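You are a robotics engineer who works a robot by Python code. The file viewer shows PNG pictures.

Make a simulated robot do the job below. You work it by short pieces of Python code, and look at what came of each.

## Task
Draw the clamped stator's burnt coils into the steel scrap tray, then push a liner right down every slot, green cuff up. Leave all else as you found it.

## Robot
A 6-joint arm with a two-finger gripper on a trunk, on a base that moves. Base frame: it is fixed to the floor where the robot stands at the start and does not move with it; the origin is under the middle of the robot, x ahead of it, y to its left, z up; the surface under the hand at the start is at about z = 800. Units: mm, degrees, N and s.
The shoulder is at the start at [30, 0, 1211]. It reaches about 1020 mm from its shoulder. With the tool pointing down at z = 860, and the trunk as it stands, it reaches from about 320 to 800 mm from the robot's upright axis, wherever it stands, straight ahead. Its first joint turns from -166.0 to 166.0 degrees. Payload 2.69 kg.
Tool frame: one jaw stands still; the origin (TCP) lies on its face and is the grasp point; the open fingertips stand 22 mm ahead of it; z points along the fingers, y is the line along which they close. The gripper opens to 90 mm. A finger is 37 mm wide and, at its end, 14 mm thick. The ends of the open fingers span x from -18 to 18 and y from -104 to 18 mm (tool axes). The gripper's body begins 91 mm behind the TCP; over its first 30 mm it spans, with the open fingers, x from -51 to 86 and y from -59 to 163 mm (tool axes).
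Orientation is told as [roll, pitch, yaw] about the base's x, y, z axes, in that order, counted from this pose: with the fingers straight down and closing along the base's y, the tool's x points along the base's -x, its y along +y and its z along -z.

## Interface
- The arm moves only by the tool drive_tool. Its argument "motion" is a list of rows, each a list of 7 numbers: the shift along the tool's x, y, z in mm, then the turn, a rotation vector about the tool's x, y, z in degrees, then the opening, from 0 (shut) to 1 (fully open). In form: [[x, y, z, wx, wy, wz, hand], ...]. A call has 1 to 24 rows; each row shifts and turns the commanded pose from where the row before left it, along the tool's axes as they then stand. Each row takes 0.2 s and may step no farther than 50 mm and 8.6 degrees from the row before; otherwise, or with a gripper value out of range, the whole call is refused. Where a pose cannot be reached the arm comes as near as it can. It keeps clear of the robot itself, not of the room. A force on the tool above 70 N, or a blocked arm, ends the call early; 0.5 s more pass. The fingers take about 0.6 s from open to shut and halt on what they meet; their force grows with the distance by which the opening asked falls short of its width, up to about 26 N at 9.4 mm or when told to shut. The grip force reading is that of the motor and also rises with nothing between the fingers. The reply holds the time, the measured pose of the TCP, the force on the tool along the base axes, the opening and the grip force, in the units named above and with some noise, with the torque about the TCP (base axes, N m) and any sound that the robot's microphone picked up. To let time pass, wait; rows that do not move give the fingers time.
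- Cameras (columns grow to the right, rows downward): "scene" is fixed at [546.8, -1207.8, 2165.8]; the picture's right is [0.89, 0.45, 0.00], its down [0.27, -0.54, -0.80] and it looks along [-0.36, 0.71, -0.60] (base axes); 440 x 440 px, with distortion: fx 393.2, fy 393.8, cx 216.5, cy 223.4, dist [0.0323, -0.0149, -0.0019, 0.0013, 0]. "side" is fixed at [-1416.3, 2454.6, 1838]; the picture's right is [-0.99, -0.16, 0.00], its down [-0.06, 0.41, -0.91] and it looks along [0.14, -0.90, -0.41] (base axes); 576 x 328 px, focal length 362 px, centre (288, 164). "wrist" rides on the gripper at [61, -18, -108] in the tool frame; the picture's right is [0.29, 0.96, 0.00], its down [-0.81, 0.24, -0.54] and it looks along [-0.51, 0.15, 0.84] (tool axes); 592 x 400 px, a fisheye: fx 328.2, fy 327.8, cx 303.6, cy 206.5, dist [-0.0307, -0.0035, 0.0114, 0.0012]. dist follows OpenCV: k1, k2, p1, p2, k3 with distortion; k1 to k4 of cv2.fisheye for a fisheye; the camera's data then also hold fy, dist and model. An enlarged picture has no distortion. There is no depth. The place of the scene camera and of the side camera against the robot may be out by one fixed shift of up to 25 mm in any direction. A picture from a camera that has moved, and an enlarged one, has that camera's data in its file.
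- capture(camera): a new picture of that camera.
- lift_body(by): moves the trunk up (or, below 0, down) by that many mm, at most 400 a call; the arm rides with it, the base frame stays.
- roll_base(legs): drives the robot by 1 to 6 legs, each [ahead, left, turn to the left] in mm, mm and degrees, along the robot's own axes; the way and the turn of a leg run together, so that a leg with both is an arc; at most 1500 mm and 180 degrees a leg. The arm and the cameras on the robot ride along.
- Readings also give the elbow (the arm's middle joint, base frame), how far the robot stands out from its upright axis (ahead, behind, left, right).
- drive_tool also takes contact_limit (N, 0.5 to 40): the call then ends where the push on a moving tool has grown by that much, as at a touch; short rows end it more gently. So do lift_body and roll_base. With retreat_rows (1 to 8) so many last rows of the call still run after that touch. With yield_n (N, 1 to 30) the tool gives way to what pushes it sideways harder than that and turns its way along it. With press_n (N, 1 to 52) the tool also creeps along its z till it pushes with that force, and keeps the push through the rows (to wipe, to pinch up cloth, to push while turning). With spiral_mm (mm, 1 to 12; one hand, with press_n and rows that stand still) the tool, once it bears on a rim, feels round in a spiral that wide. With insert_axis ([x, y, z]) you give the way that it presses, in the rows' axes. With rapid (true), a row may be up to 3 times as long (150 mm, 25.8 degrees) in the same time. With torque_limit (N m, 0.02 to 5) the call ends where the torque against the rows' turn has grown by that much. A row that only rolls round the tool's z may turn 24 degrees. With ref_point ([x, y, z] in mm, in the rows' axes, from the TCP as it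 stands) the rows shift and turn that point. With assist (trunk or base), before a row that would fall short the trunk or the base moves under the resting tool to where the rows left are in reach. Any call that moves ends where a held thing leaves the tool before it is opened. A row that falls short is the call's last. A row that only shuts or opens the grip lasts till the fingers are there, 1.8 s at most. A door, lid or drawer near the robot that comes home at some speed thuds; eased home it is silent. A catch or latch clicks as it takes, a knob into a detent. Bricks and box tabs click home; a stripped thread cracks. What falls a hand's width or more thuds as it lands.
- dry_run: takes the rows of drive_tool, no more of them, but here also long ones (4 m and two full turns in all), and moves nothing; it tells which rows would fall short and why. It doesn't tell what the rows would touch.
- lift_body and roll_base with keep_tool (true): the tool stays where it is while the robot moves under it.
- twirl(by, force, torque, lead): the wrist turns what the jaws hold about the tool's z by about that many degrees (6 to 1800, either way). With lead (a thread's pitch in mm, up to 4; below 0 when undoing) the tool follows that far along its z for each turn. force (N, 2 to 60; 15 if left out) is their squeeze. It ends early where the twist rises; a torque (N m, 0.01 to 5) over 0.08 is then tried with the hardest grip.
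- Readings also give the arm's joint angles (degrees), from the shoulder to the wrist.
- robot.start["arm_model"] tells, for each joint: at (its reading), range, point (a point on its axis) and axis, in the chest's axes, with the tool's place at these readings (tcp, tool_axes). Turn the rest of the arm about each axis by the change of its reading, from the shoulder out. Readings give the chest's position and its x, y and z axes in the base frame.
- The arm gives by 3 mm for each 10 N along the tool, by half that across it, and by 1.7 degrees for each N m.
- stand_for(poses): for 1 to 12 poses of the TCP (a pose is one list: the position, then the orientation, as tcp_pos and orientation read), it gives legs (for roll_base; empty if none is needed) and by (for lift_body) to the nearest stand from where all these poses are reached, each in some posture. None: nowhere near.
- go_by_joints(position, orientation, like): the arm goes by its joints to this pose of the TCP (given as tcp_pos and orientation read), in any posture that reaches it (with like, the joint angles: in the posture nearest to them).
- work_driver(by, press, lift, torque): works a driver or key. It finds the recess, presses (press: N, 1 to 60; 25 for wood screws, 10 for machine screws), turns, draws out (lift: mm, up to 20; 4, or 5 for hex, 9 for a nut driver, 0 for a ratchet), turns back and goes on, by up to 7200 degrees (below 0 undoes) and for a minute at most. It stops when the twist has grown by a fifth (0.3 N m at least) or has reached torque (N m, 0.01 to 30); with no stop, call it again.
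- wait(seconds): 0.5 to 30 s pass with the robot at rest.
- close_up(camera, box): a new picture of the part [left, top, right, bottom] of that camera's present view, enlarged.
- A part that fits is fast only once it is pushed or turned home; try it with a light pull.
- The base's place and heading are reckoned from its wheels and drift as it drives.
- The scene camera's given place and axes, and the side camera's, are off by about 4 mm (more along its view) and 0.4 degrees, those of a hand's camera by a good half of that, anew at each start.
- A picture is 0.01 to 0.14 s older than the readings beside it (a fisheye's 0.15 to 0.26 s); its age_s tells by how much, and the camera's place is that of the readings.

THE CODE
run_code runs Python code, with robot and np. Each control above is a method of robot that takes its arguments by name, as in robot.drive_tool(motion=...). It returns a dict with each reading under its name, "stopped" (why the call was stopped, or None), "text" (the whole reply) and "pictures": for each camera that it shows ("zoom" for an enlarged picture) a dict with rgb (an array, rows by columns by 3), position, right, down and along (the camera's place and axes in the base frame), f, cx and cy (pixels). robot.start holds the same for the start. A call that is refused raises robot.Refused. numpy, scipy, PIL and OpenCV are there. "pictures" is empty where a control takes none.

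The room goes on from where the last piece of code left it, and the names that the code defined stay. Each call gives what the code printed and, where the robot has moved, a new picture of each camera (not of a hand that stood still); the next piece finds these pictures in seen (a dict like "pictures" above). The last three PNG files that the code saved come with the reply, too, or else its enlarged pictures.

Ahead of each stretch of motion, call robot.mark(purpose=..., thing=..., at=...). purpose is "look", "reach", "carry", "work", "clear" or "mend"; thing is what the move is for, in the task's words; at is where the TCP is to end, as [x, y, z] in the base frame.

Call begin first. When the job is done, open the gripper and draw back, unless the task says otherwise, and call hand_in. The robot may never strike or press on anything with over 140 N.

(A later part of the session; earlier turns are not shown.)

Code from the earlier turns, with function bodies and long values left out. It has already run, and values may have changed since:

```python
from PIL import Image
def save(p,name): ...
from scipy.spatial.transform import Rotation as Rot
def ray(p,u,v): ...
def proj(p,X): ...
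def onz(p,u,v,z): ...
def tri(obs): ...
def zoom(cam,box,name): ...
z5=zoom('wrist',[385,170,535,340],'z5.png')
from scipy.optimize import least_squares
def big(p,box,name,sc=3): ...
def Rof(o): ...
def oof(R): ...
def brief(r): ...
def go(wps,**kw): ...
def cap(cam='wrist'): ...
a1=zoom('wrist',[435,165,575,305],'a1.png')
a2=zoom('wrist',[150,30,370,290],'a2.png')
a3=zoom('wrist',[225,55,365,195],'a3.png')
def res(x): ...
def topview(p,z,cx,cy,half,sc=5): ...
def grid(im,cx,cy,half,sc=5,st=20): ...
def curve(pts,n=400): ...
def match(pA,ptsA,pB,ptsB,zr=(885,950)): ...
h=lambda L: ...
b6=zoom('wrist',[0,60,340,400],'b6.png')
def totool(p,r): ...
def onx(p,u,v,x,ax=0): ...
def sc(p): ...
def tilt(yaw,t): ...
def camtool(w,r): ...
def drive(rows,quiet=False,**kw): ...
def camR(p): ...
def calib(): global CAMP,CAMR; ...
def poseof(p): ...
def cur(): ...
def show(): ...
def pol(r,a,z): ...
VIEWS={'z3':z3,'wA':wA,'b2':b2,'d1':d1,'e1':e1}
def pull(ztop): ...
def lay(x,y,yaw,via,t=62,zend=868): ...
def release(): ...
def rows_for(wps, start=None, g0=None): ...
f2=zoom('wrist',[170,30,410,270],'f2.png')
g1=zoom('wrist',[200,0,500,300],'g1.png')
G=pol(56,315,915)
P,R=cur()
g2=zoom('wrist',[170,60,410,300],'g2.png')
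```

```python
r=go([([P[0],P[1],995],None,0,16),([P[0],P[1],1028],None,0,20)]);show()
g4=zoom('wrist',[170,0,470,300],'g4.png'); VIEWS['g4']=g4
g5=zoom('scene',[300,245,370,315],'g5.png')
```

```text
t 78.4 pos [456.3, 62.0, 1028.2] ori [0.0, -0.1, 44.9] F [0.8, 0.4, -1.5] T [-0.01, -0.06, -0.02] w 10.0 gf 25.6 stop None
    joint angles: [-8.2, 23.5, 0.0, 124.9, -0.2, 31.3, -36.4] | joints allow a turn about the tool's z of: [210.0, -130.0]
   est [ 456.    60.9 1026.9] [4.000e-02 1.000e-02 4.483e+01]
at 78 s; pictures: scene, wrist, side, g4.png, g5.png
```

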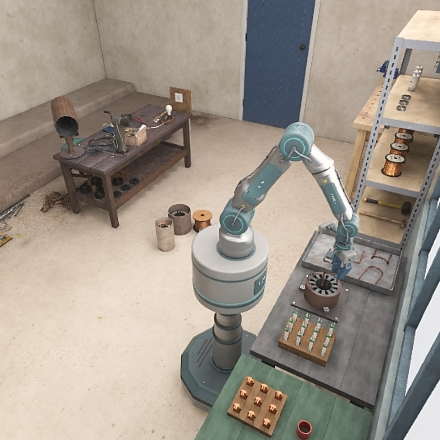

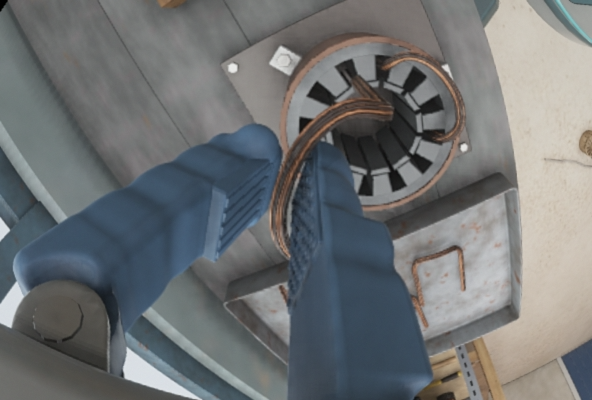

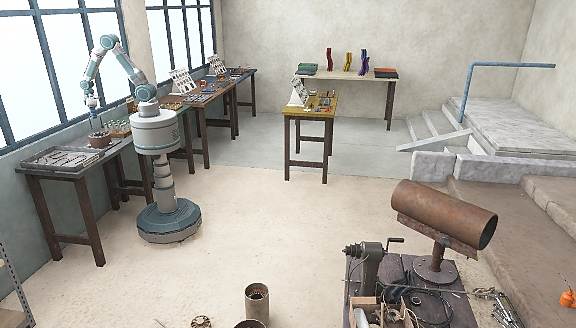

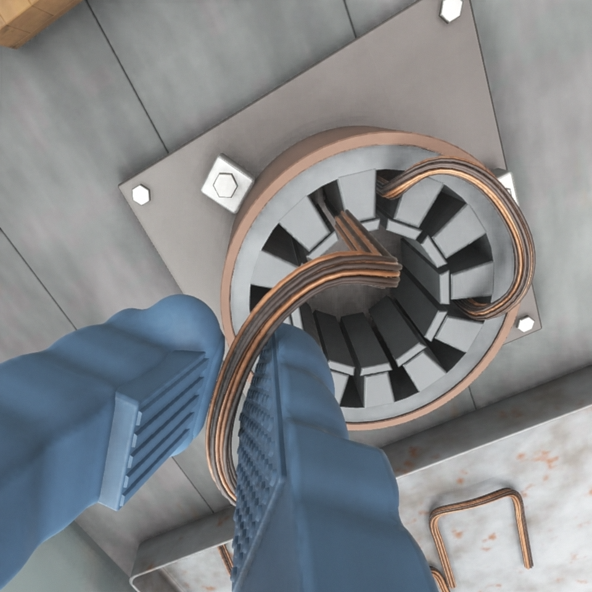

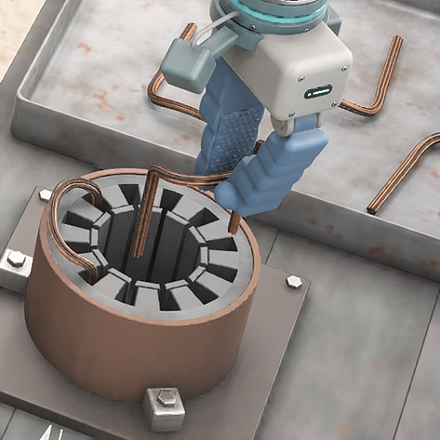

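```python
r=lay(410,322,85,[([450,220,1015],tilt(62,10),0),([420,315,940],tilt(82,36),0)],t=45,zend=857)
c2=zoom('scene',[295,215,405,325],'c2.png')
```

```text
10 every row is in reach
t 81.0 pos [412.8, 323.2, 885.9] ori [44.7, 0.1, 84.9] F [0.2, 0.3, -2.0] T [-0.04, 0.01, 0.01] w 10.0 gf 25.9 stop None
    joint angles: [-29.3, 65.0, 0.0, 81.0, 24.3, 74.6, -71.0] | joints allow a turn about the tool's z of: [240.0, -100.0]
t 82.6 pos [409.8, 321.2, 854.9] ori [45.1, 0.0, 85.0] F [0.7, -0.5, -0.3] T [0.08, 0.1, 0.02] w 10.0 gf 26.0 stop None
    joint angles: [-29.3, 68.6, 0.0, 79.3, 24.6, 73.1, -71.8] | joints allow a turn about the tool's z of: [240.0, -100.0]
   est [408.3 321.8 854.2] [4.516e+01 6.000e-02 8.497e+01]
at 83 s; pictures: scene, wrist, side, c2.png
```

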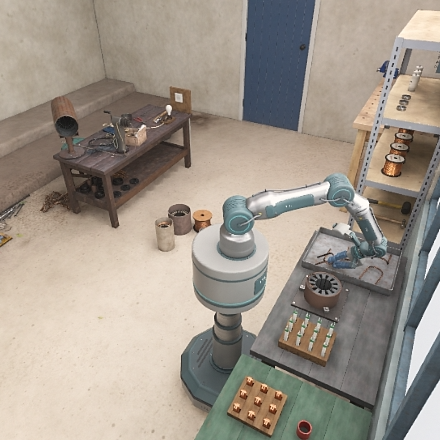

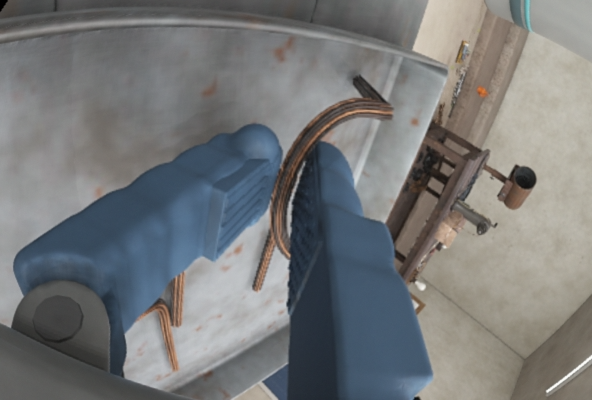

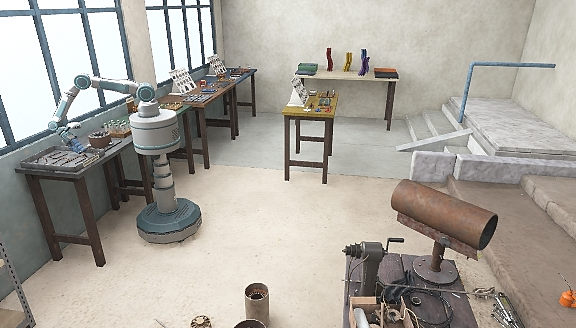

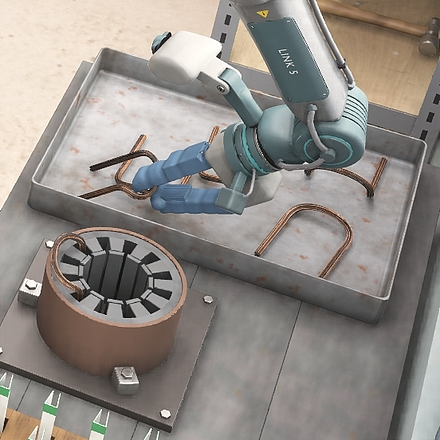

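```python
release()
for yaw,rad in[(105,78),(-75,56)]:
    rows=rows_for([([440,280,960],tilt(85 if yaw>0 else 50,25),0.33),([370,130,985],tilt(yaw,0),0.33),(pol(rad,195,958),[0,0,yaw],0.33,25),(pol(rad,195,915),[0,0,yaw],0.33,45),(pol(rad,195,1025),[0,0,yaw],0.33,60)])
    print(yaw,len(rows), robot.dry_run(motion=rows[:24])['text'])
c2=zoom('scene',[295,215,405,325],'c2.png')
```

```text
t 84.4 pos [437.6, 319.9, 899.2] ori [45.1, 0.1, 84.9] F [-0.3, -0.5, 0.1] T [-0.01, -0.03, 0.01] w 21.9 gf 0.1 stop None
    joint angles: [-27.9, 65.7, 0.0, 76.4, 23.0, 78.8, -69.9] | joints allow a turn about the tool's z of: [240.0, -100.0]
105 13 every row is in reach
-75 27 every row is in reach
at 84 s; pictures: scene, wrist, side, c2.png
```

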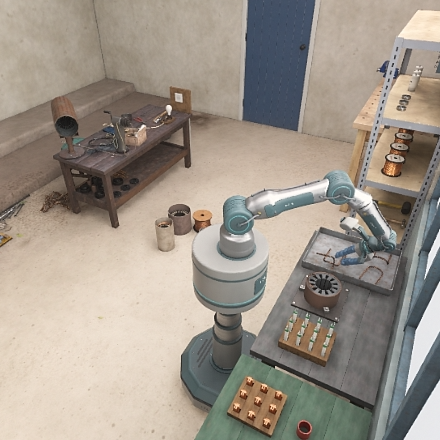

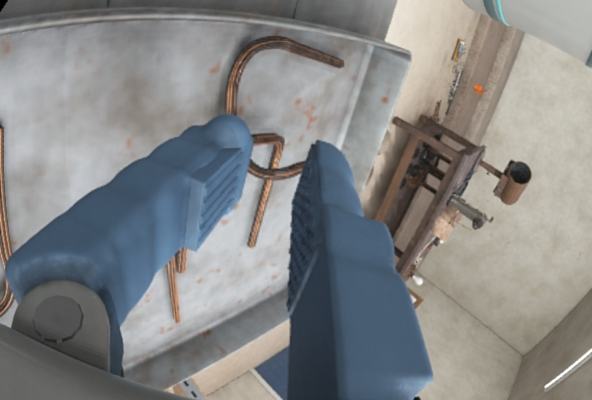

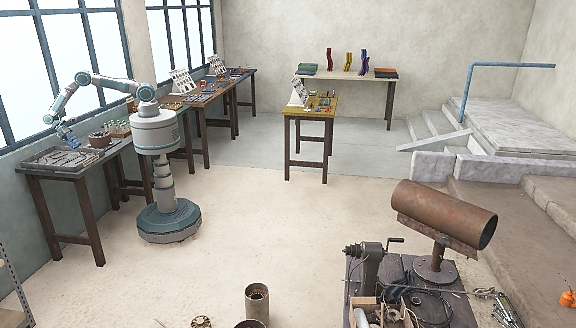

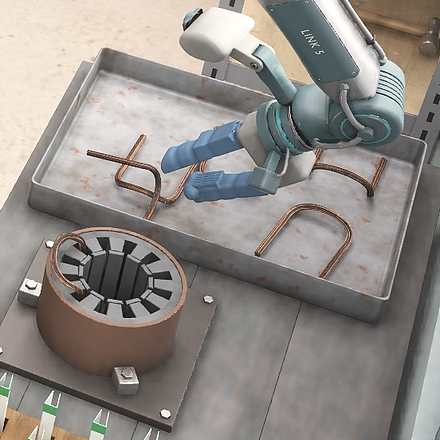

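```python
tz=zoom('scene',[180,200,290,320],'tz.png')
sz=zoom('side',[40,100,200,190],'sz.png')
s0=sc(seen['scene'])
for u,v in[(191.5,255),(268,268)]:
    o,d=ray(s0,u,v); n=np.array([-d[1],d[0]])/np.linalg.norm(d[:2]); print(n@o[:2])
```

```text
158.91730719582552
-184.62689244262188
at 84 s; pictures: tz.png, sz.png
```

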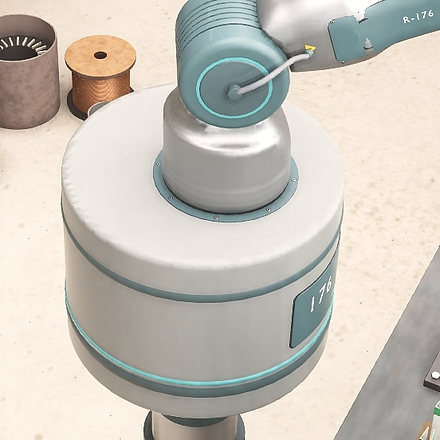

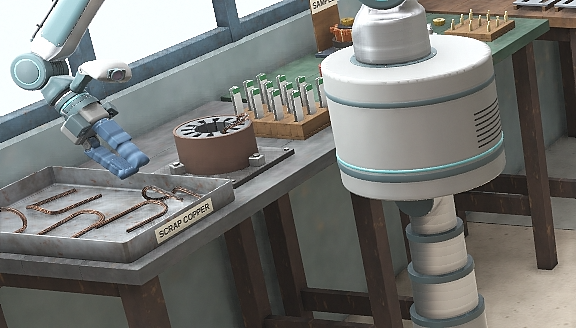

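```python
robot.mark(purpose='reach',thing='burnt coil',at=pol(56,195,955))
rows=rows_for([([440,280,960],tilt(55,25),0.33),([390,170,990],tilt(-20,0),0.33),(pol(56,195,955),[0,0,-75],0.33,25)])
print(len(rows), robot.dry_run(motion=rows[:24])['text'])
r=drive(rows);show()
h1=zoom('wrist',[220,0,520,300],'h1.png'); VIEWS['h1']=h1
Image.fromarray(grid(topview(h1,911,415,105,90),415,105,90)).save('t1.png')
```

```text
22 every row is in reach
t 89.4 pos [362.2, 88.7, 951.2] ori [0.3, 0.3, -75.0] F [-0.7, 0.7, 0.0] T [-0.03, 0.01, -0.01] w 30.1 gf 0.0 stop None
    joint angles: [-14.6, 28.1, 0.0, 140.2, 1.8, 11.2, 87.8] | joints allow a turn about the tool's z of: [80.0, -260.0]
   est [362.8  87.8 951.2] [  0.31   0.34 -74.9 ]
at 89 s; pictures: scene, wrist, side, h1.png, t1.png
```

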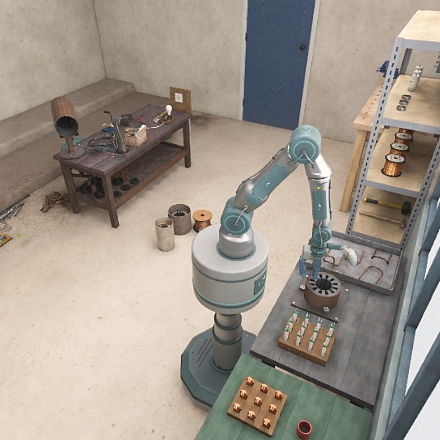

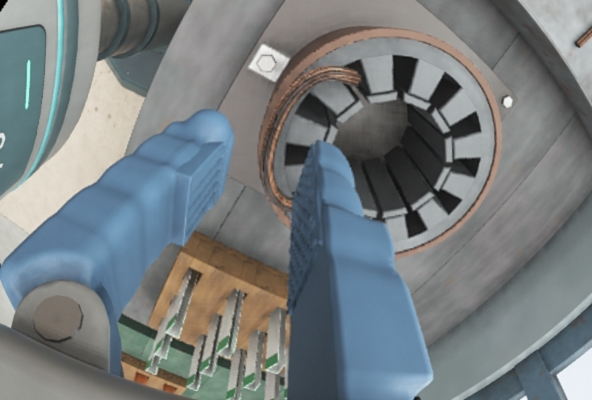

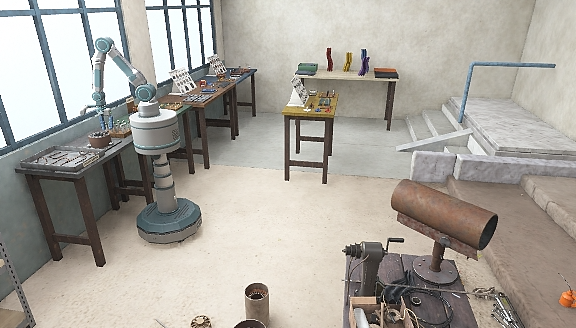

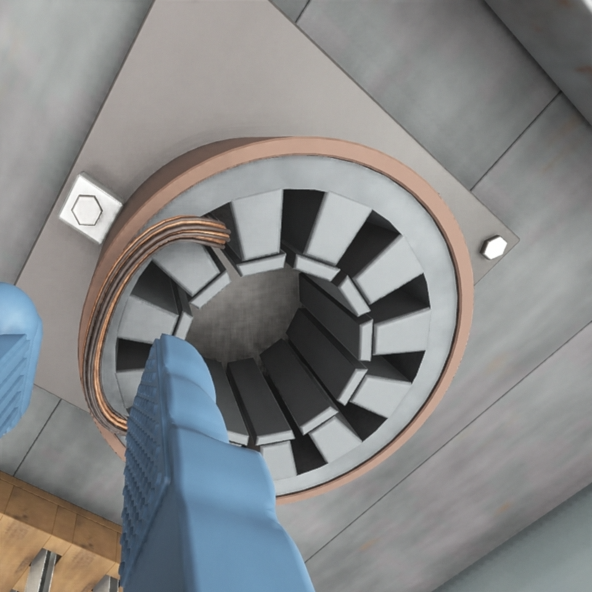

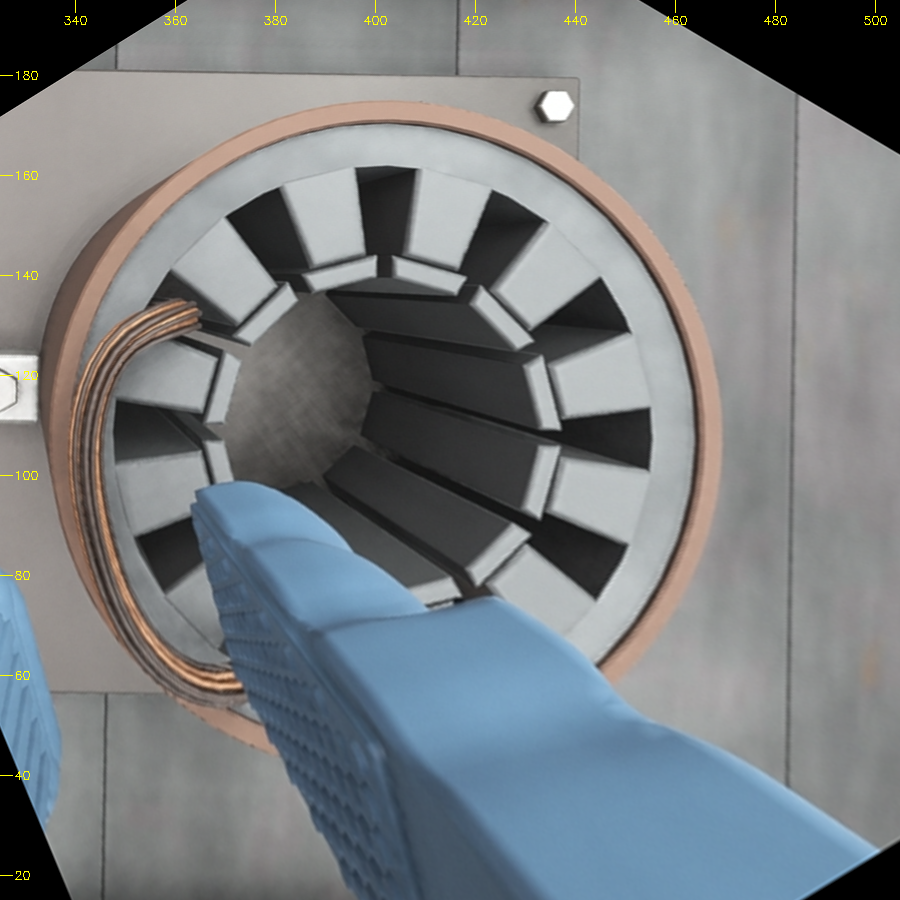

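```python
G=pol(57,195,915)
robot.mark(purpose='reach',thing='burnt coil',at=G)
r=go([(pol(56.5,195,938),[0,0,-75],0.33,10),(G,[0,0,-75],0.33,5)],contact_limit=5);show()
h2=zoom('wrist',[170,60,410,300],'h2.png')
```

```text
t 91.5 pos [361.2, 87.8, 916.7] ori [-0.3, -0.3, -74.9] F [0.3, -0.5, -0.1] T [-0.03, 0.01, 0.02] w 30.1 gf 0.1 stop None
    joint angles: [-15.2, 34.2, 0.0, 139.6, -2.6, 6.2, 92.7] | joints allow a turn about the tool's z of: [80.0, -270.0]
   est [362.2  88.4 916.4] [ -0.12  -0.35 -74.82]
at 91 s; pictures: scene, wrist, side, h2.png
```

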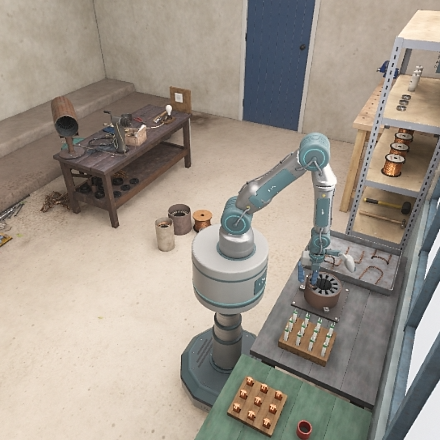

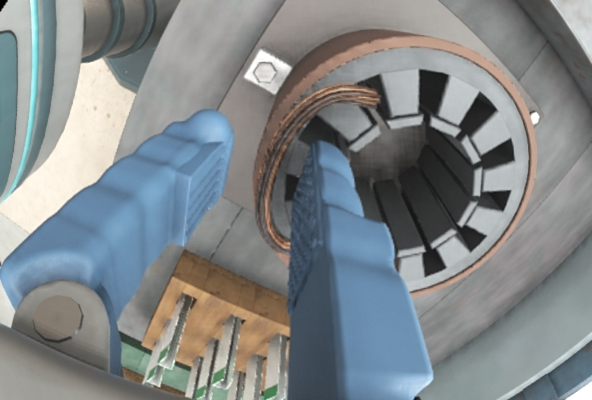

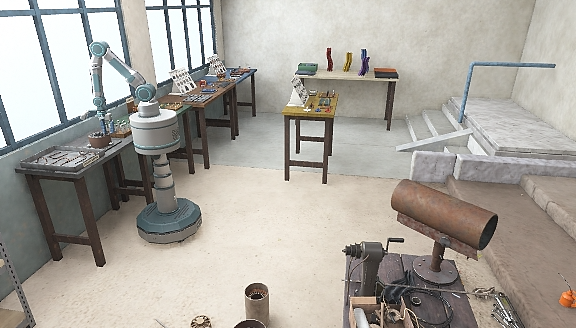

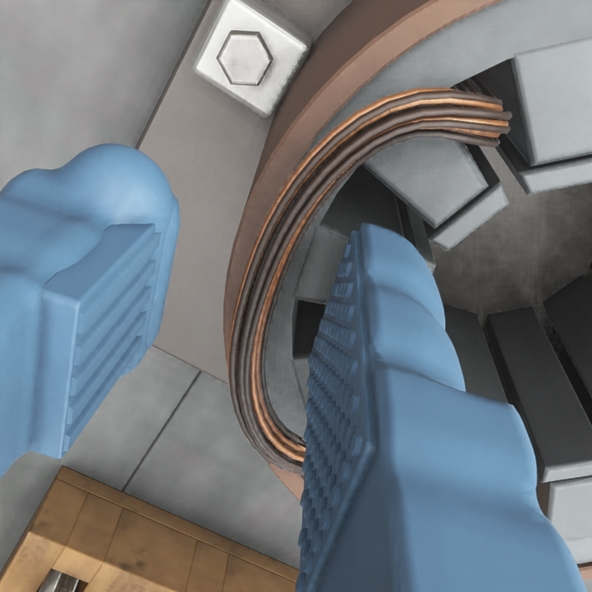

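```python
r=drive([[1,-4,0.5,0,0,0,0.22],[1,-3,0.5,0,0,0,0.22],[0,0,0,0,0,0,0.0]]);show()
P,R=cur()
robot.mark(purpose='work',thing='burnt coil',at=[P[0],P[1],1025])
if r['grip_width']>5:
    r=go([([P[0],P[1],P[2]+16],None,0,4),([P[0],P[1],995],None,0,16),([P[0],P[1],1022],None,0,25)]);show()
h4=zoom('wrist',[170,0,470,300],'h4.png'); VIEWS['h4']=h4
h5=zoom('scene',[285,240,355,310],'h5.png')
```

```text
t 92.9 pos [353.2, 88.2, 916.0] ori [-0.1, -0.3, -74.8] F [1.4, 1.1, 0.0] T [0.04, -0.15, 0.04] w 10.0 gf 25.9 stop None
    joint angles: [-15.6, 34.1, 0.0, 140.9, -3.6, 5.0, 94.0] | joints allow a turn about the tool's z of: [80.0, -270.0]
   est [353.3  88.9 914.3] [ -0.08  -0.25 -74.86]
t 95.6 pos [353.3, 90.5, 1022.8] ori [-0.3, -0.3, -74.8] F [-0.6, 0.4, -1.3] T [-0.03, 0.01, -0.02] w 10.0 gf 25.9 stop None
    joint angles: [-15.5, 16.0, 0.0, 140.6, -0.8, 23.6, 91.1] | joints allow a turn about the tool's z of: [80.0, -260.0] | heard: pop
   est [ 355.5   88.7 1021.9] [ -0.17  -0.23 -74.83]
at 96 s; pictures: scene, wrist, side, h4.png, h5.png
```

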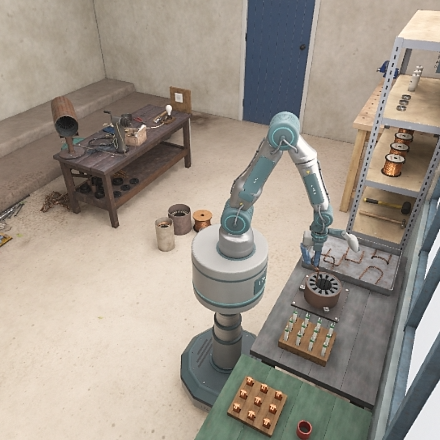

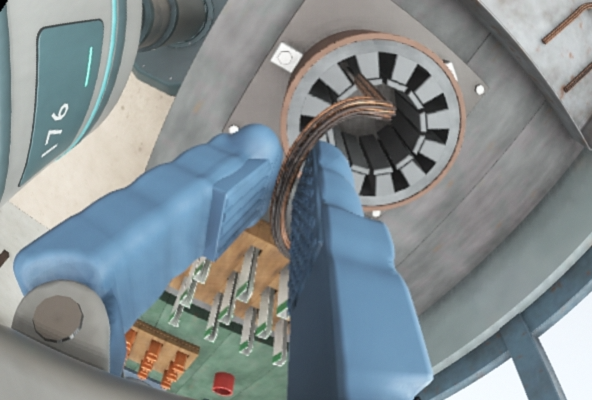

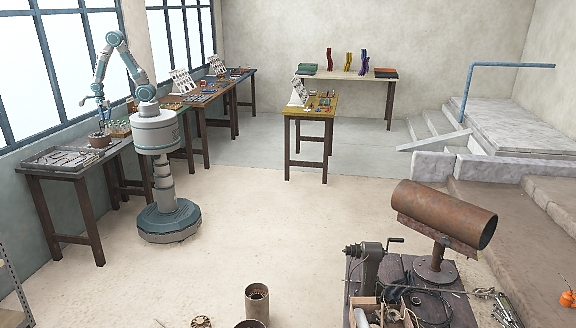

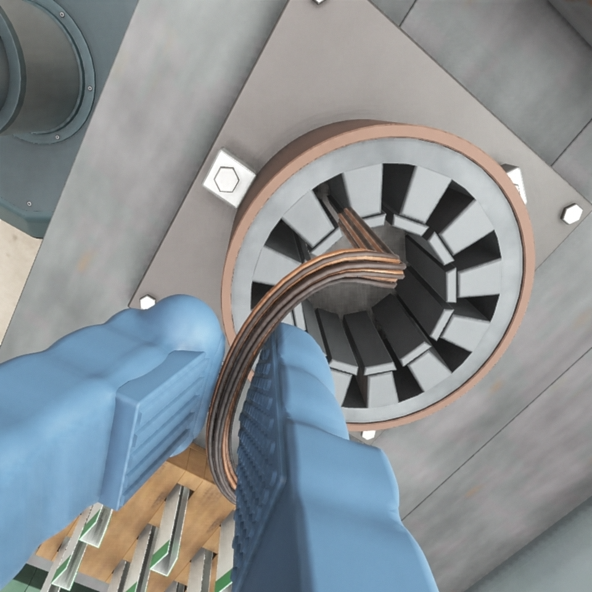

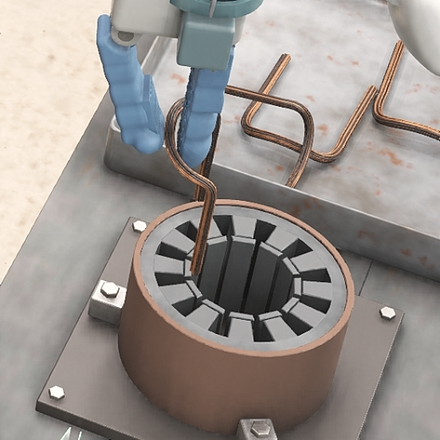

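```python
r=lay(478,340,-12,[([410,210,1012],tilt(-45,8),0),([468,325,940],tilt(-15,36),0)],t=45,zend=859)
c2=zoom('scene',[295,215,405,325],'c2.png')
```

```text
11 every row is in reach
t 98.4 pos [475.4, 338.5, 890.0] ori [45.2, -0.1, -12.2] F [1.3, -1.4, 9.2] T [-0.1, 0.12, -0.05] w 0.0 gf 19.4 stop None
    joint angles: [-23.1, 53.0, 0.0, 118.3, 117.5, 40.6, -79.4] | joints allow a turn about the tool's z of: [250.0, -90.0]
t 99.3 pos [476.7, 340.4, 886.2] ori [44.9, -0.1, -12.3] F [0.0, 0.0, -0.2] T [-0.01, -0.01, 0.0] w 0.0 gf 19.7 stop stopped in row 2: the held thing left the tool; the commanded pose is now the measured one
    joint angles: [-23.2, 53.5, 0.0, 118.1, 118.0, 40.7, -79.9] | joints allow a turn about the tool's z of: [250.0, -90.0] | stopped in row 2: the held thing left the tool; the commanded pose is now the measured one
   est [475.9 341.1 884. ] [ 45.1   -0.16 -12.21]
at 99 s; pictures: scene, wrist, side, c2.png
```

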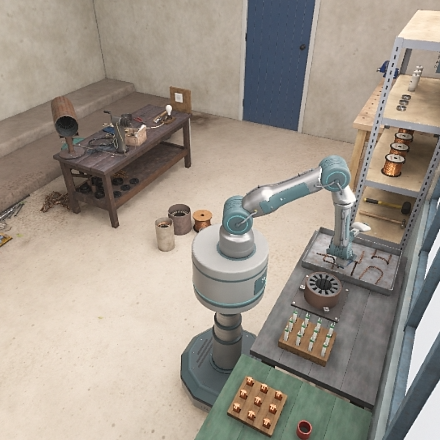

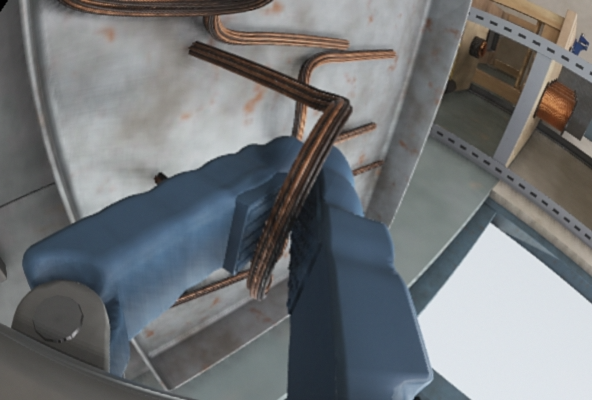

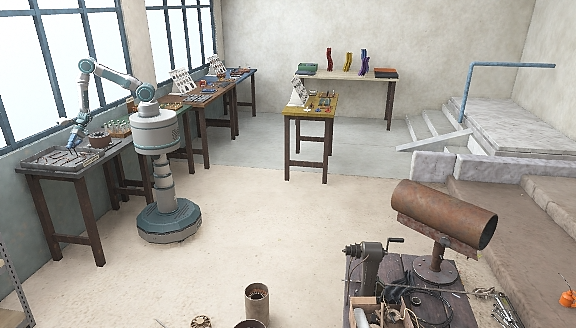

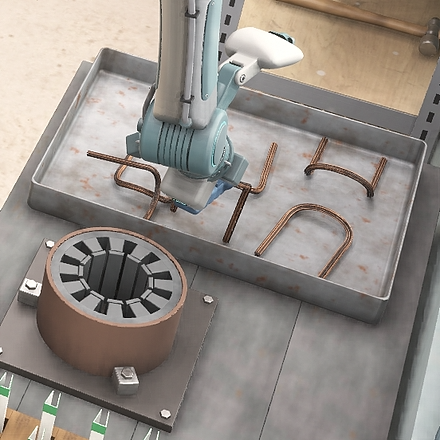

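```python
w=seen['wrist']
c3=zoom('side',[40,130,100,180],'c3.png')
c4=zoom('scene',[325,245,365,285],'c4.png')
print(tri([(w,190,47),(sc(c2),225,240)]), onz(w,190,47,806),onz(w,157,178,806))
print(tri([(w,342,105),(sc(c2),247,187)]))
print([onz(w,*q,845).round() for q in[(20,30),(45,150),(75,220)]])
```

```text
(array([486.1, 389.8, 716.9]), [27.6, 27.6]) [435.93910952 332.04387848 806.        ] [503.62531649 309.14614167 806.        ]
(array([513.3, 484.9, 769.3]), [13.4, 13.4])
[array([407., 259., 845.]), array([446., 258., 845.]), array([477., 260., 845.])]
at 99 s; pictures: c3.png, c4.png
```

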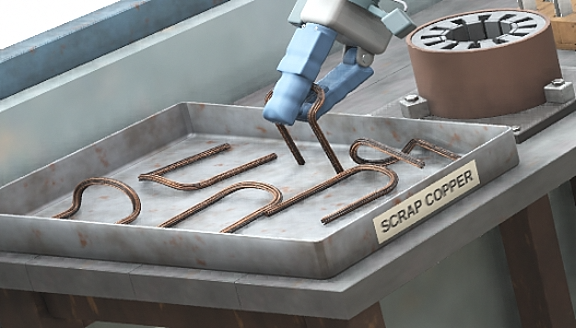

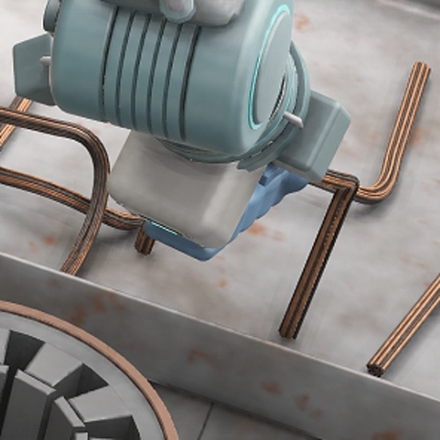

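```python
robot.mark(purpose='carry',thing='burnt coil',at=[485,378,868])
r=go([([480,360,880],None,0,8),([485,378,868],None,0,8)],contact_limit=4);show()
release()
c2=zoom('scene',[295,215,405,325],'c2.png')
c3=zoom('side',[20,120,120,190],'c3.png')
```

```text
t 101.1 pos [481.1, 363.3, 879.3] ori [44.9, -0.1, -12.3] F [0.7, 0.1, 0.8] T [0.0, -0.02, 0.01] w 0.0 gf 19.1 stop stopped in row 5: the force on the tool changed by as much as was asked; the commanded pose now lies on the row's line, as far along as the tool got
    joint angles: [-25.5, 54.9, 0.0, 115.3, 118.9, 39.7, -78.1] | joints allow a turn about the tool's z of: [250.0, -90.0] | stopped in row 5: the force on the tool changed by as much as was asked; the commanded pose now lies on the row's line, as far along as the tool got
   est [481.6 363.9 879.3] [ 4.509e+01 -3.000e-02 -1.223e+01]
t 103.1 pos [474.8, 334.0, 923.4] ori [44.9, -0.3, -12.4] F [0.3, 0.1, -0.1] T [0.0, 0.02, -0.01] w 27.9 gf 0.1 stop None
    joint angles: [-22.6, 47.9, 0.0, 121.1, 115.0, 39.6, -76.6] | joints allow a turn about the tool's z of: [240.0, -90.0]
at 103 s; pictures: scene, wrist, side, c2.png, c3.png
```

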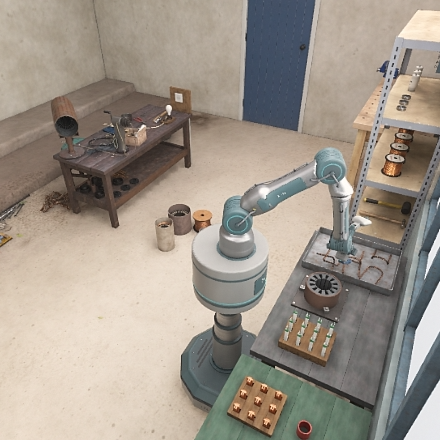

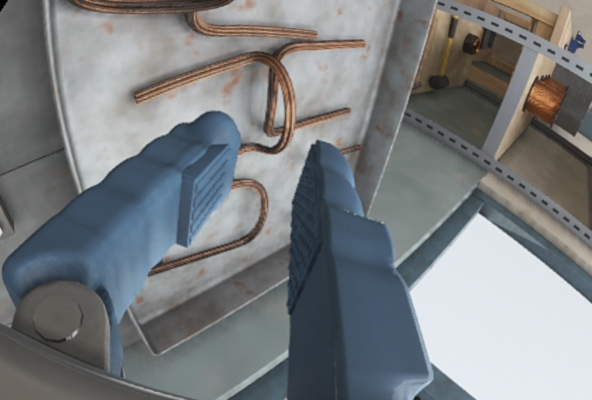

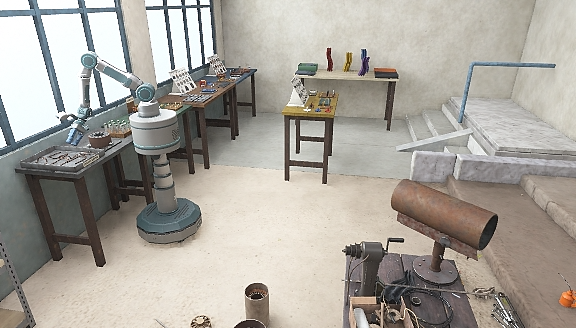

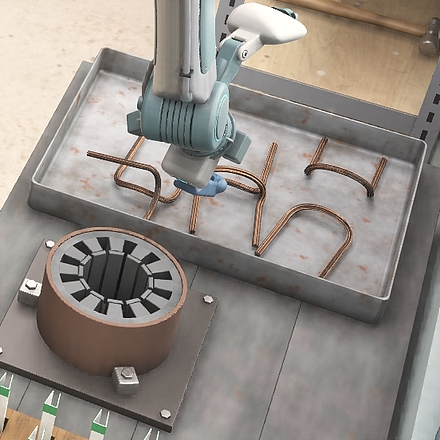

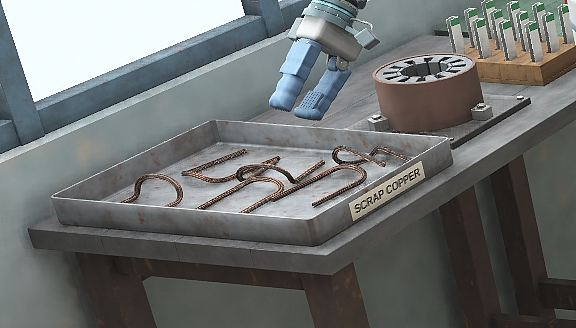

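```python
im=topview(h1,890,415,104,70,8)
Image.fromarray(grid(im,415,104,70,8,10)).save('t1.png')
im=topview(g1,890,415,104,70,8)
Image.fromarray(grid(im,415,104,70,8,10)).save('t2.png')
```

```text
at 103 s; pictures: t1.png, t2.png
```

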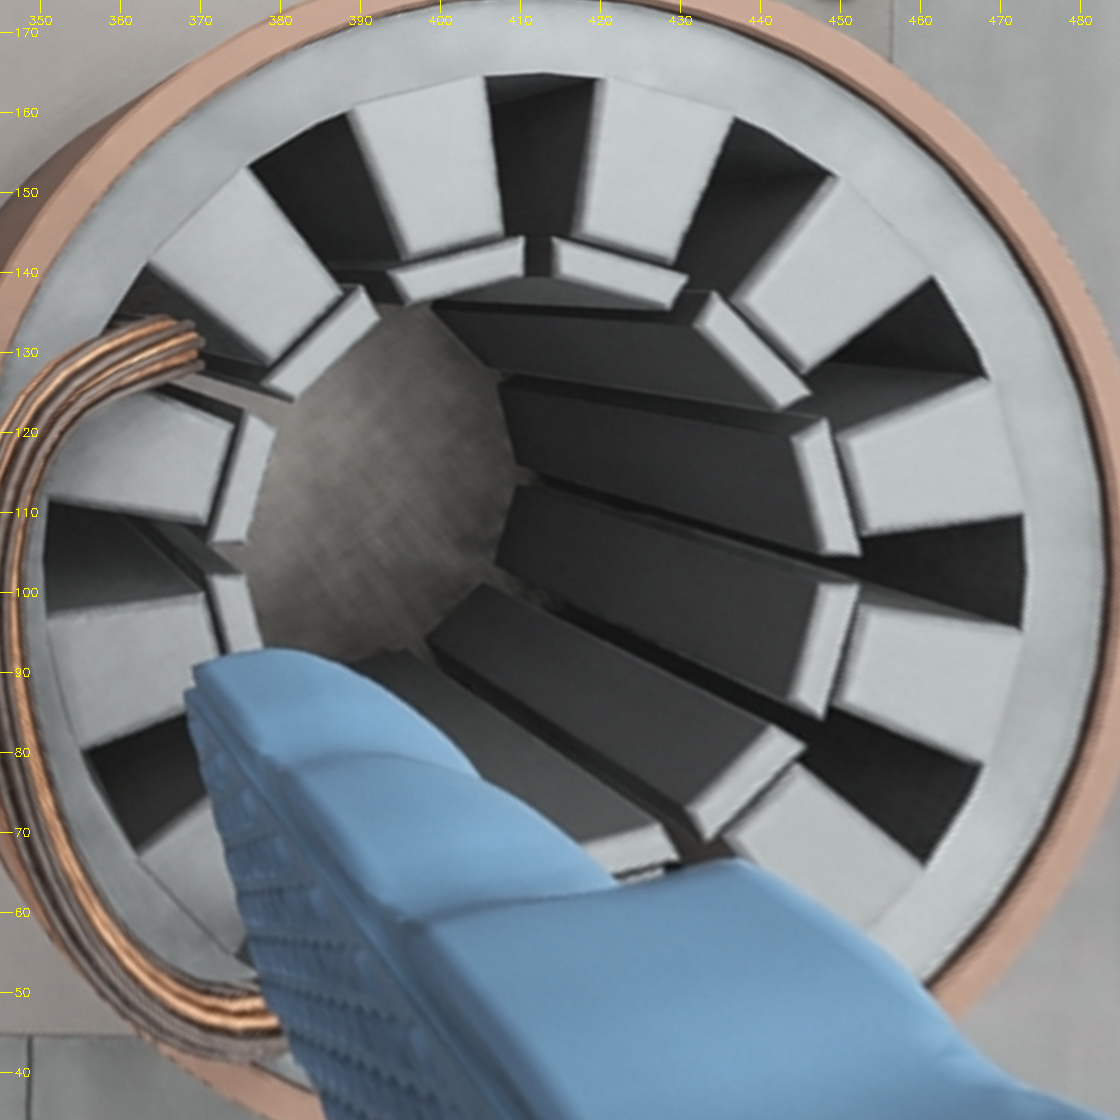

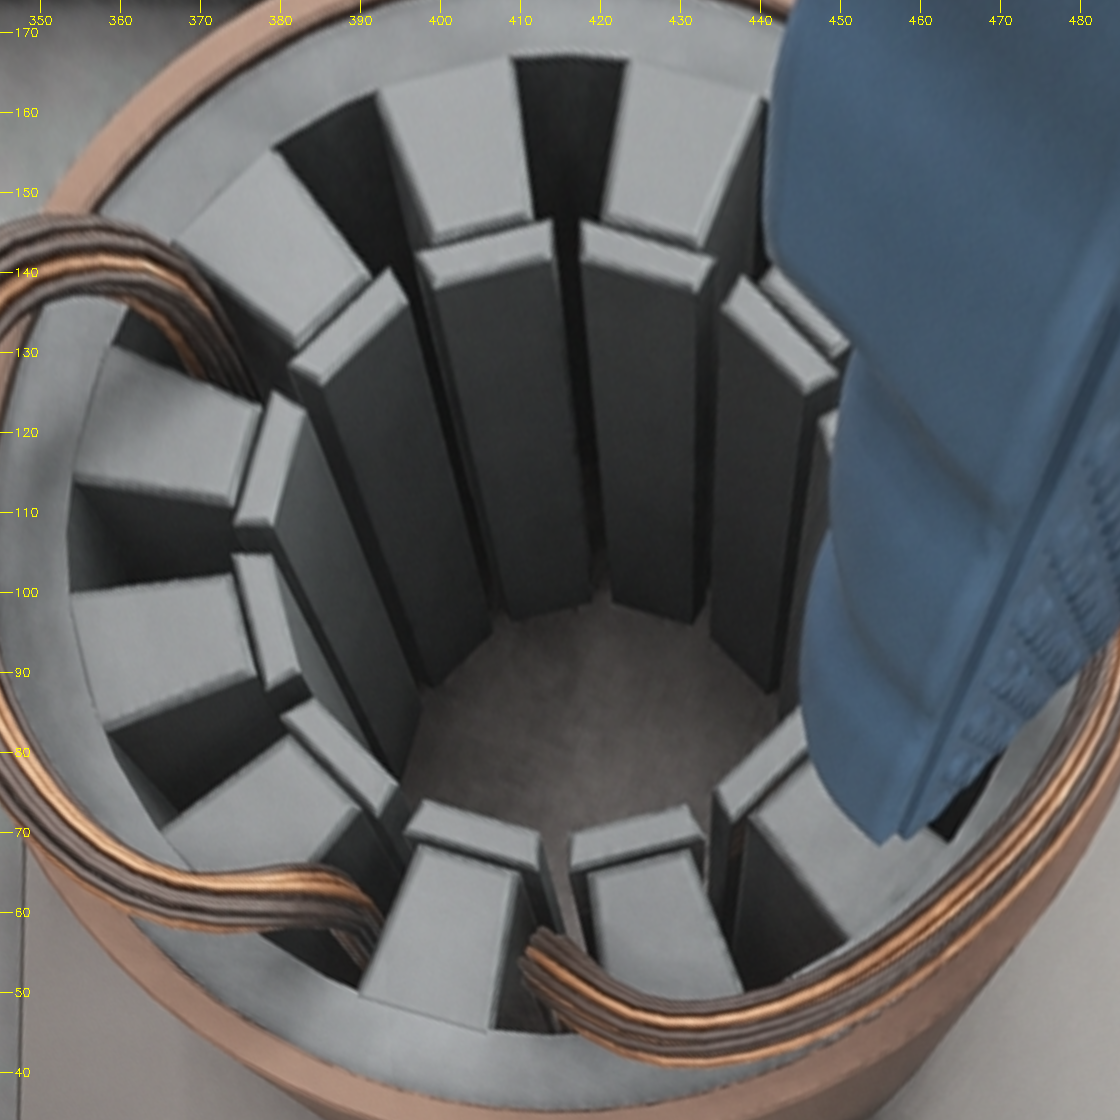

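```python
from scipy.ndimage import map_coordinates, gaussian_filter
def rays(p,uv):
    uv=np.array(uv,float).reshape(-1,2); fx=p['f']; fy=p.get('fy',fx)
    if p.get('model'):
        return np.array([ray(p,*q)[1] for q in uv])
    M=np.array([p['right'],p['down'],p['along']]); return np.c_[(uv[:,0]-p['cx'])/fx,(uv[:,1]-p['cy'])/fy,np.ones(len(uv))]@M
def gray(p):
    if 'g' not in p: p['g']=gaussian_filter(np.asarray(p['rgb'],float).mean(2),0.7)
    return p['g']
GEO=dict(ro=61.0,wo=7.1,sl=0.142)
def slot_samples(geo=GEO):
    # local (s,t), outward normal, kind
    L=[]
    for s in np.linspace(44,58,6):
        w=geo['wo']-(60.6-s)*geo['sl']
        for sg in(1,-1): L.append((s,sg*w,-geo['sl'],sg,sg))
    for t in np.linspace(-4.5,4.5,5): L.append((np.sqrt(geo['ro']**2-t*t),t,1,0,0))
    return np.array(L)
def find_edges(p,cx,cy,z,th,rng=1.5,slots=range(12)):
    g=gray(p); rgb=np.asarray(p['rgb'],float); out=[]; L=slot_samples(); d=np.arange(-rng-1,rng+1.001,0.1)
    for k in slots:
        a=np.radians(th+30*k); Rz=np.array([[np.cos(a),-np.sin(a)],[np.sin(a),np.cos(a)]])
        for s,t,ns,nt,kind in L:
            xy=(np.array([s,t])+d[:,None]*np.array([ns,nt])/np.hypot(ns,nt))@Rz.T+[cx,cy]
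            q=proj(p,np.c_[xy,np.full(len(d),z)])
            if q.min()<2 or q[:,0].max()>g.shape[1]-3 or q[:,1].max()>g.shape[0]-3: continue
            v=map_coordinates(g,[q[:,1],q[:,0]],order=1)
            col=rgb[q[:,1].astype(int),q[:,0].astype(int)]
            if (np.abs(col[:,0]-col[:,2])>0.16*col.mean(1)+9).any() or (col[:,1]-col[:,0]>0.2*col.mean(1)+8).any(): continue
            gr=np.gradient(gaussian_filter(v,1.5)); i=10+gr[10:-10].argmax()
            lo,hi=v[max(i-9,0):i-4].mean(),v[i+7:i+12].mean()
            if hi<1.6*lo or hi<85 or i in(10,len(d)-11): continue
            j=np.arange(i-8,i+9); j=j[(j>=0)&(j<len(d)-1)]; mid=lo+0.4*(hi-lo)
            c=[m for m in j if v[m]<=mid<v[m+1]]
            if not c: continue
            m=min(c,key=lambda m:abs(m-i)); f=(mid-v[m])/(v[m+1]-v[m])
            out.append((*(q[m]*(1-f)+q[m+1]*f),k,kind))
    return np.array(out)
def edge_res(o,D,E,cx,cy,z,th,geo=GEO):
    X=o+D*((z-o[2])/D[:,2])[:,None]; a=np.radians(th+30*E[:,2]); dx,dy=X[:,0]-cx,X[:,1]-cy
    s=dx*np.cos(a)+dy*np.sin(a); t=-dx*np.sin(a)+dy*np.cos(a)
    return np.where(E[:,3]==0,np.hypot(s,t)-geo['ro'],E[:,3]*t-(geo['wo']-(60.6-s)*geo['sl']))
def coarse(p,cx=415,cy=104,z=890,th=-1,rng=6):
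    g=gray(p); L=slot_samples(); A=np.radians(th+30*np.arange(12))
    def pts(off):
        st=L[:,:2]+off*L[:,2:4]
        return np.vstack([st@np.array([[np.cos(a),np.sin(a)],[-np.sin(a),np.cos(a)]]) for a in A])
    pi,po=pts(-0.8),pts(0.8); best=(-1e9,)
    for dx in np.arange(-rng,rng+.1,.75):
        for dy in np.arange(-rng,rng+.1,.75):
            sc_=0
            for P_,sg in((po,1),(pi,-1)):
                q=proj(p,np.c_[P_+[cx+dx,cy+dy],np.full(len(P_),z)]); sc_+=sg*map_coordinates(g,[q[:,1],q[:,0]],order=1,mode='nearest').sum()
            if sc_>best[0]: best=(sc_,cx+dx,cy+dy)
    return best[1:]
def fit_stator(p,init=None,z=890,th=-1,slots=range(12),rng=6):
    c=coarse(p,*(init if init is not None else (415,104)),z=z,th=th,rng=rng); x=np.array([*c,z,th])
    for it,rg in enumerate((1.5,1.0)):
        E=find_edges(p,*x,rng=rg,slots=slots); D=rays(p,E[:,:2]); o=np.array(p['position'])
        s=least_squares(lambda x:edge_res(o,D,E,*x),x,loss='soft_l1',f_scale=0.15); x=s.x
    return x,E,s.fun
V={k:VIEWS[k] for k in('b2','d1','e1','e3','f1','f4','g1','g4','h1','h4')}; V['a1']=a1; V['h2']=h2; V['g2']=g2; V['c1']=f2
FIT={}
for k,p in V.items():
    try:
        x,E,f=fit_stator(p); FIT[k]=(x,E); print(k,x.round(2),len(E),np.median(abs(f)).round(3),oof(poseof(p)[1]).round(1),poseof(p)[0].round())
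    except Exception as e: print(k,'fail',e)
```

```text
b2 [414.1  101.38 892.31  -1.22] 92 0.213 [ -0.3  -0.4 -15.9] [404.  77. 986.]
d1 [415.38 105.57 892.67  -1.55] 74 0.12 [-0.  -0.3 44.8] [375. 139. 974.]
e1 [412.41 103.02 893.01  -1.01] 111 0.127 [ -0.1   0.2 -74.7] [470. 117. 973.]
e3 [412.49 102.86 893.24  -1.25] 122 0.12 [  0.1  -0.1 -75.3] [ 465.  115. 1046.]
f1 [415.46 103.52 891.35  -1.05] 124 0.117 [  0.1   0.2 -14.9] [436. 180. 955.]
f4 [415.23 103.76 892.46  -1.17] 134 0.101 [  0.2   0.2 -14.9] [ 434.  177. 1020.]
g1 [415.14 105.41 890.8   -1.1 ] 123 0.136 [ 0.2 -0.2 45.2] [459.  62. 957.]
g4 [416.15 105.37 890.93  -1.2 ] 151 0.108 [ 0.   0.  44.8] [ 456.   61. 1027.]
h1 [411.45 103.62 890.77  -0.91] 143 0.086 [  0.3   0.3 -74.9] [363.  88. 951.]
h4 [412.82 103.66 890.84  -1.11] 161 0.081 [ -0.2  -0.2 -74.8] [ 355.   89. 1022.]
a1 [414.09 102.74 891.72  -1.13] 102 0.213 [ 0.   0.1 -0.1] [ 360. -127. 1009.]
h2 [413.2  103.21 892.38  -1.55] 26 0.069 [ -0.1  -0.3 -74.8] [362.  88. 916.]
g2 [416.4  104.86 893.53  -1.6 ] 23 0.05 [-0.1  0.  44.9] [457.  60. 934.]
c1 [413.82 103.31 892.99  -1.42] 23 0.07 [  0.1   0.3 -14.9] [434. 175. 935.]
at 103 s; pictures: none, as the robot has not moved
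```

```python
keys=['b2','d1','e1','e3','f1','f4','g1','g4','h1','h4','a1']
def corr(p,c):
    P,R=poseof(p); dR=R@Rot.from_rotvec(np.radians(c[3:6])).as_matrix()@R.T
    q=dict(p); q['position']=np.array(p['position'])+R@c[:3]
    for k in('right','down','along'): q[k]=dR@np.array(p[k])
    return q
def ba(x):
    c=x[:6]; st=x[6:10]; geo=dict(ro=x[10],wo=x[11],sl=x[12]); r=[]
    for i,k in enumerate(keys):
        q=corr(V[k],c); E=FIT[k][1]; n=x[13+3*i:16+3*i]
        f=edge_res(q['position']+n,rays(q,E[:,:2]),E,*st,geo=geo)/0.25
        r.append(f/np.sqrt(np.sqrt(1+f*f))); r.append(n/0.4)
    r.append(c[:3]/2.0); r.append(c[3:]/0.25)
    return np.concatenate(r)
x0=np.r_[np.zeros(6),414.5,104,891,-1.1,61,7.1,.142,np.zeros(3*len(keys))]
s=least_squares(ba,x0); x=s.x; print(x[:13].round(3)); print(dict(zip(keys,x[13:].reshape(-1,3).round(2).tolist())))
cov=np.linalg.inv(s.jac.T@s.jac); print(np.sqrt(np.diag(cov))[:13].round(2))
CC=x[:6].copy(); ST=x[6:10].copy(); GEO.update(ro=x[10],wo=x[11],sl=x[12])
```

```text
[ 1.83700e+00  8.22000e-01 -1.73000e-01 -2.79000e-01  7.10000e-02
  2.31000e-01  4.13363e+02  1.05303e+02  8.91418e+02 -1.40400e+00
  6.12210e+01  7.21400e+00  1.42000e-01]
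{'b2': [0.36, 1.72, -0.43], 'd1': [0.32, -0.18, -0.6], 'e1': [0.22, 0.04, -0.61], 'e3': [-0.29, 0.01, -0.46], 'f1': [-0.38, 0.08, 0.66], 'f4': [-0.22, -0.46, 0.15], 'g1': [0.47, -0.12, 0.34], 'g4': [-0.23, -0.31, 0.46], 'h1': [0.79, -0.33, 0.57], 'h4': [-0.92, -0.48, 0.6], 'a1': [-0.11, 0.03, -0.67]}
[0.25 0.24 1.99 0.04 0.04 0.08 0.17 0.17 2.02 0.08 0.09 0.02 0.  ]
at 103 s; pictures: none, as the robot has not moved
```

```python
cc=lambda p:corr(p,CC)
for pz,pa,A,B in [(z5,a2,[(205,152),(181,184),(249,174),(236,190)],[(148,118),(145,161),(212,147),(206,171)]),
  (z5,a3,[(330,193),(306,217),(373,209),(359,224)],[(138,148),(122,228),(250,205),(238,247)]),
  (z5,a3,[(450,225),(425,252),(489,242),(474,257)],[(428,241),(402,317),(529,295),(513,335)])]:
    print([tri([(cc(pz),*a),(cc(pa),*b)]) for a,b in zip(A,B)])
print(tri([(cc(a3),529,295),(cc(b6),460/2,108/2)]),tri([(cc(a3),513,335),(cc(b6),385/2,153/2)]),tri([(cc(a3),402,317),(cc(b6),355/2,100/2)]))
im=topview(cc(a2),906,430,-160,105,5)
Image.fromarray(grid(im,430,-160,105,5,10)).save('t1.png')
```

```text
[(array([ 345.1, -213.5,  906.8]), [1.0, 1.0]), (array([ 358.8, -213.9,  906.3]), [1.6, 1.6]), (array([ 348.5, -193.8,  906.3]), [1.6, 1.6]), (array([ 355.9, -194.6,  906.6]), [1.2, 1.2])]
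[(array([ 346.8, -163.8,  907.8]), [1.8, 1.8]), (array([ 359.8, -163.8,  906. ]), [1.1, 1.1]), (array([ 349.9, -144.1,  906.8]), [1.0, 1.0]), (array([ 357.1, -144.3,  906.6]), [1.0, 1.0])]
[(array([ 347.4, -114.1,  907.6]), [1.5, 1.5]), (array([ 360.8, -114.1,  907.5]), [1.2, 1.2]), (array([351. , -94.2, 906.7]), [1.1, 1.1]), (array([358.4, -94.3, 906.6]), [1.1, 1.1])]
(array([350. , -92.4, 901. ]), [1.3, 1.3]) (array([355.5, -97.6, 920.6]), [2.0, 2.0]) (array([ 352.7, -113.1,  909.2]), [6.2, 6.2])
at 103 s; pictures: t1.png
```

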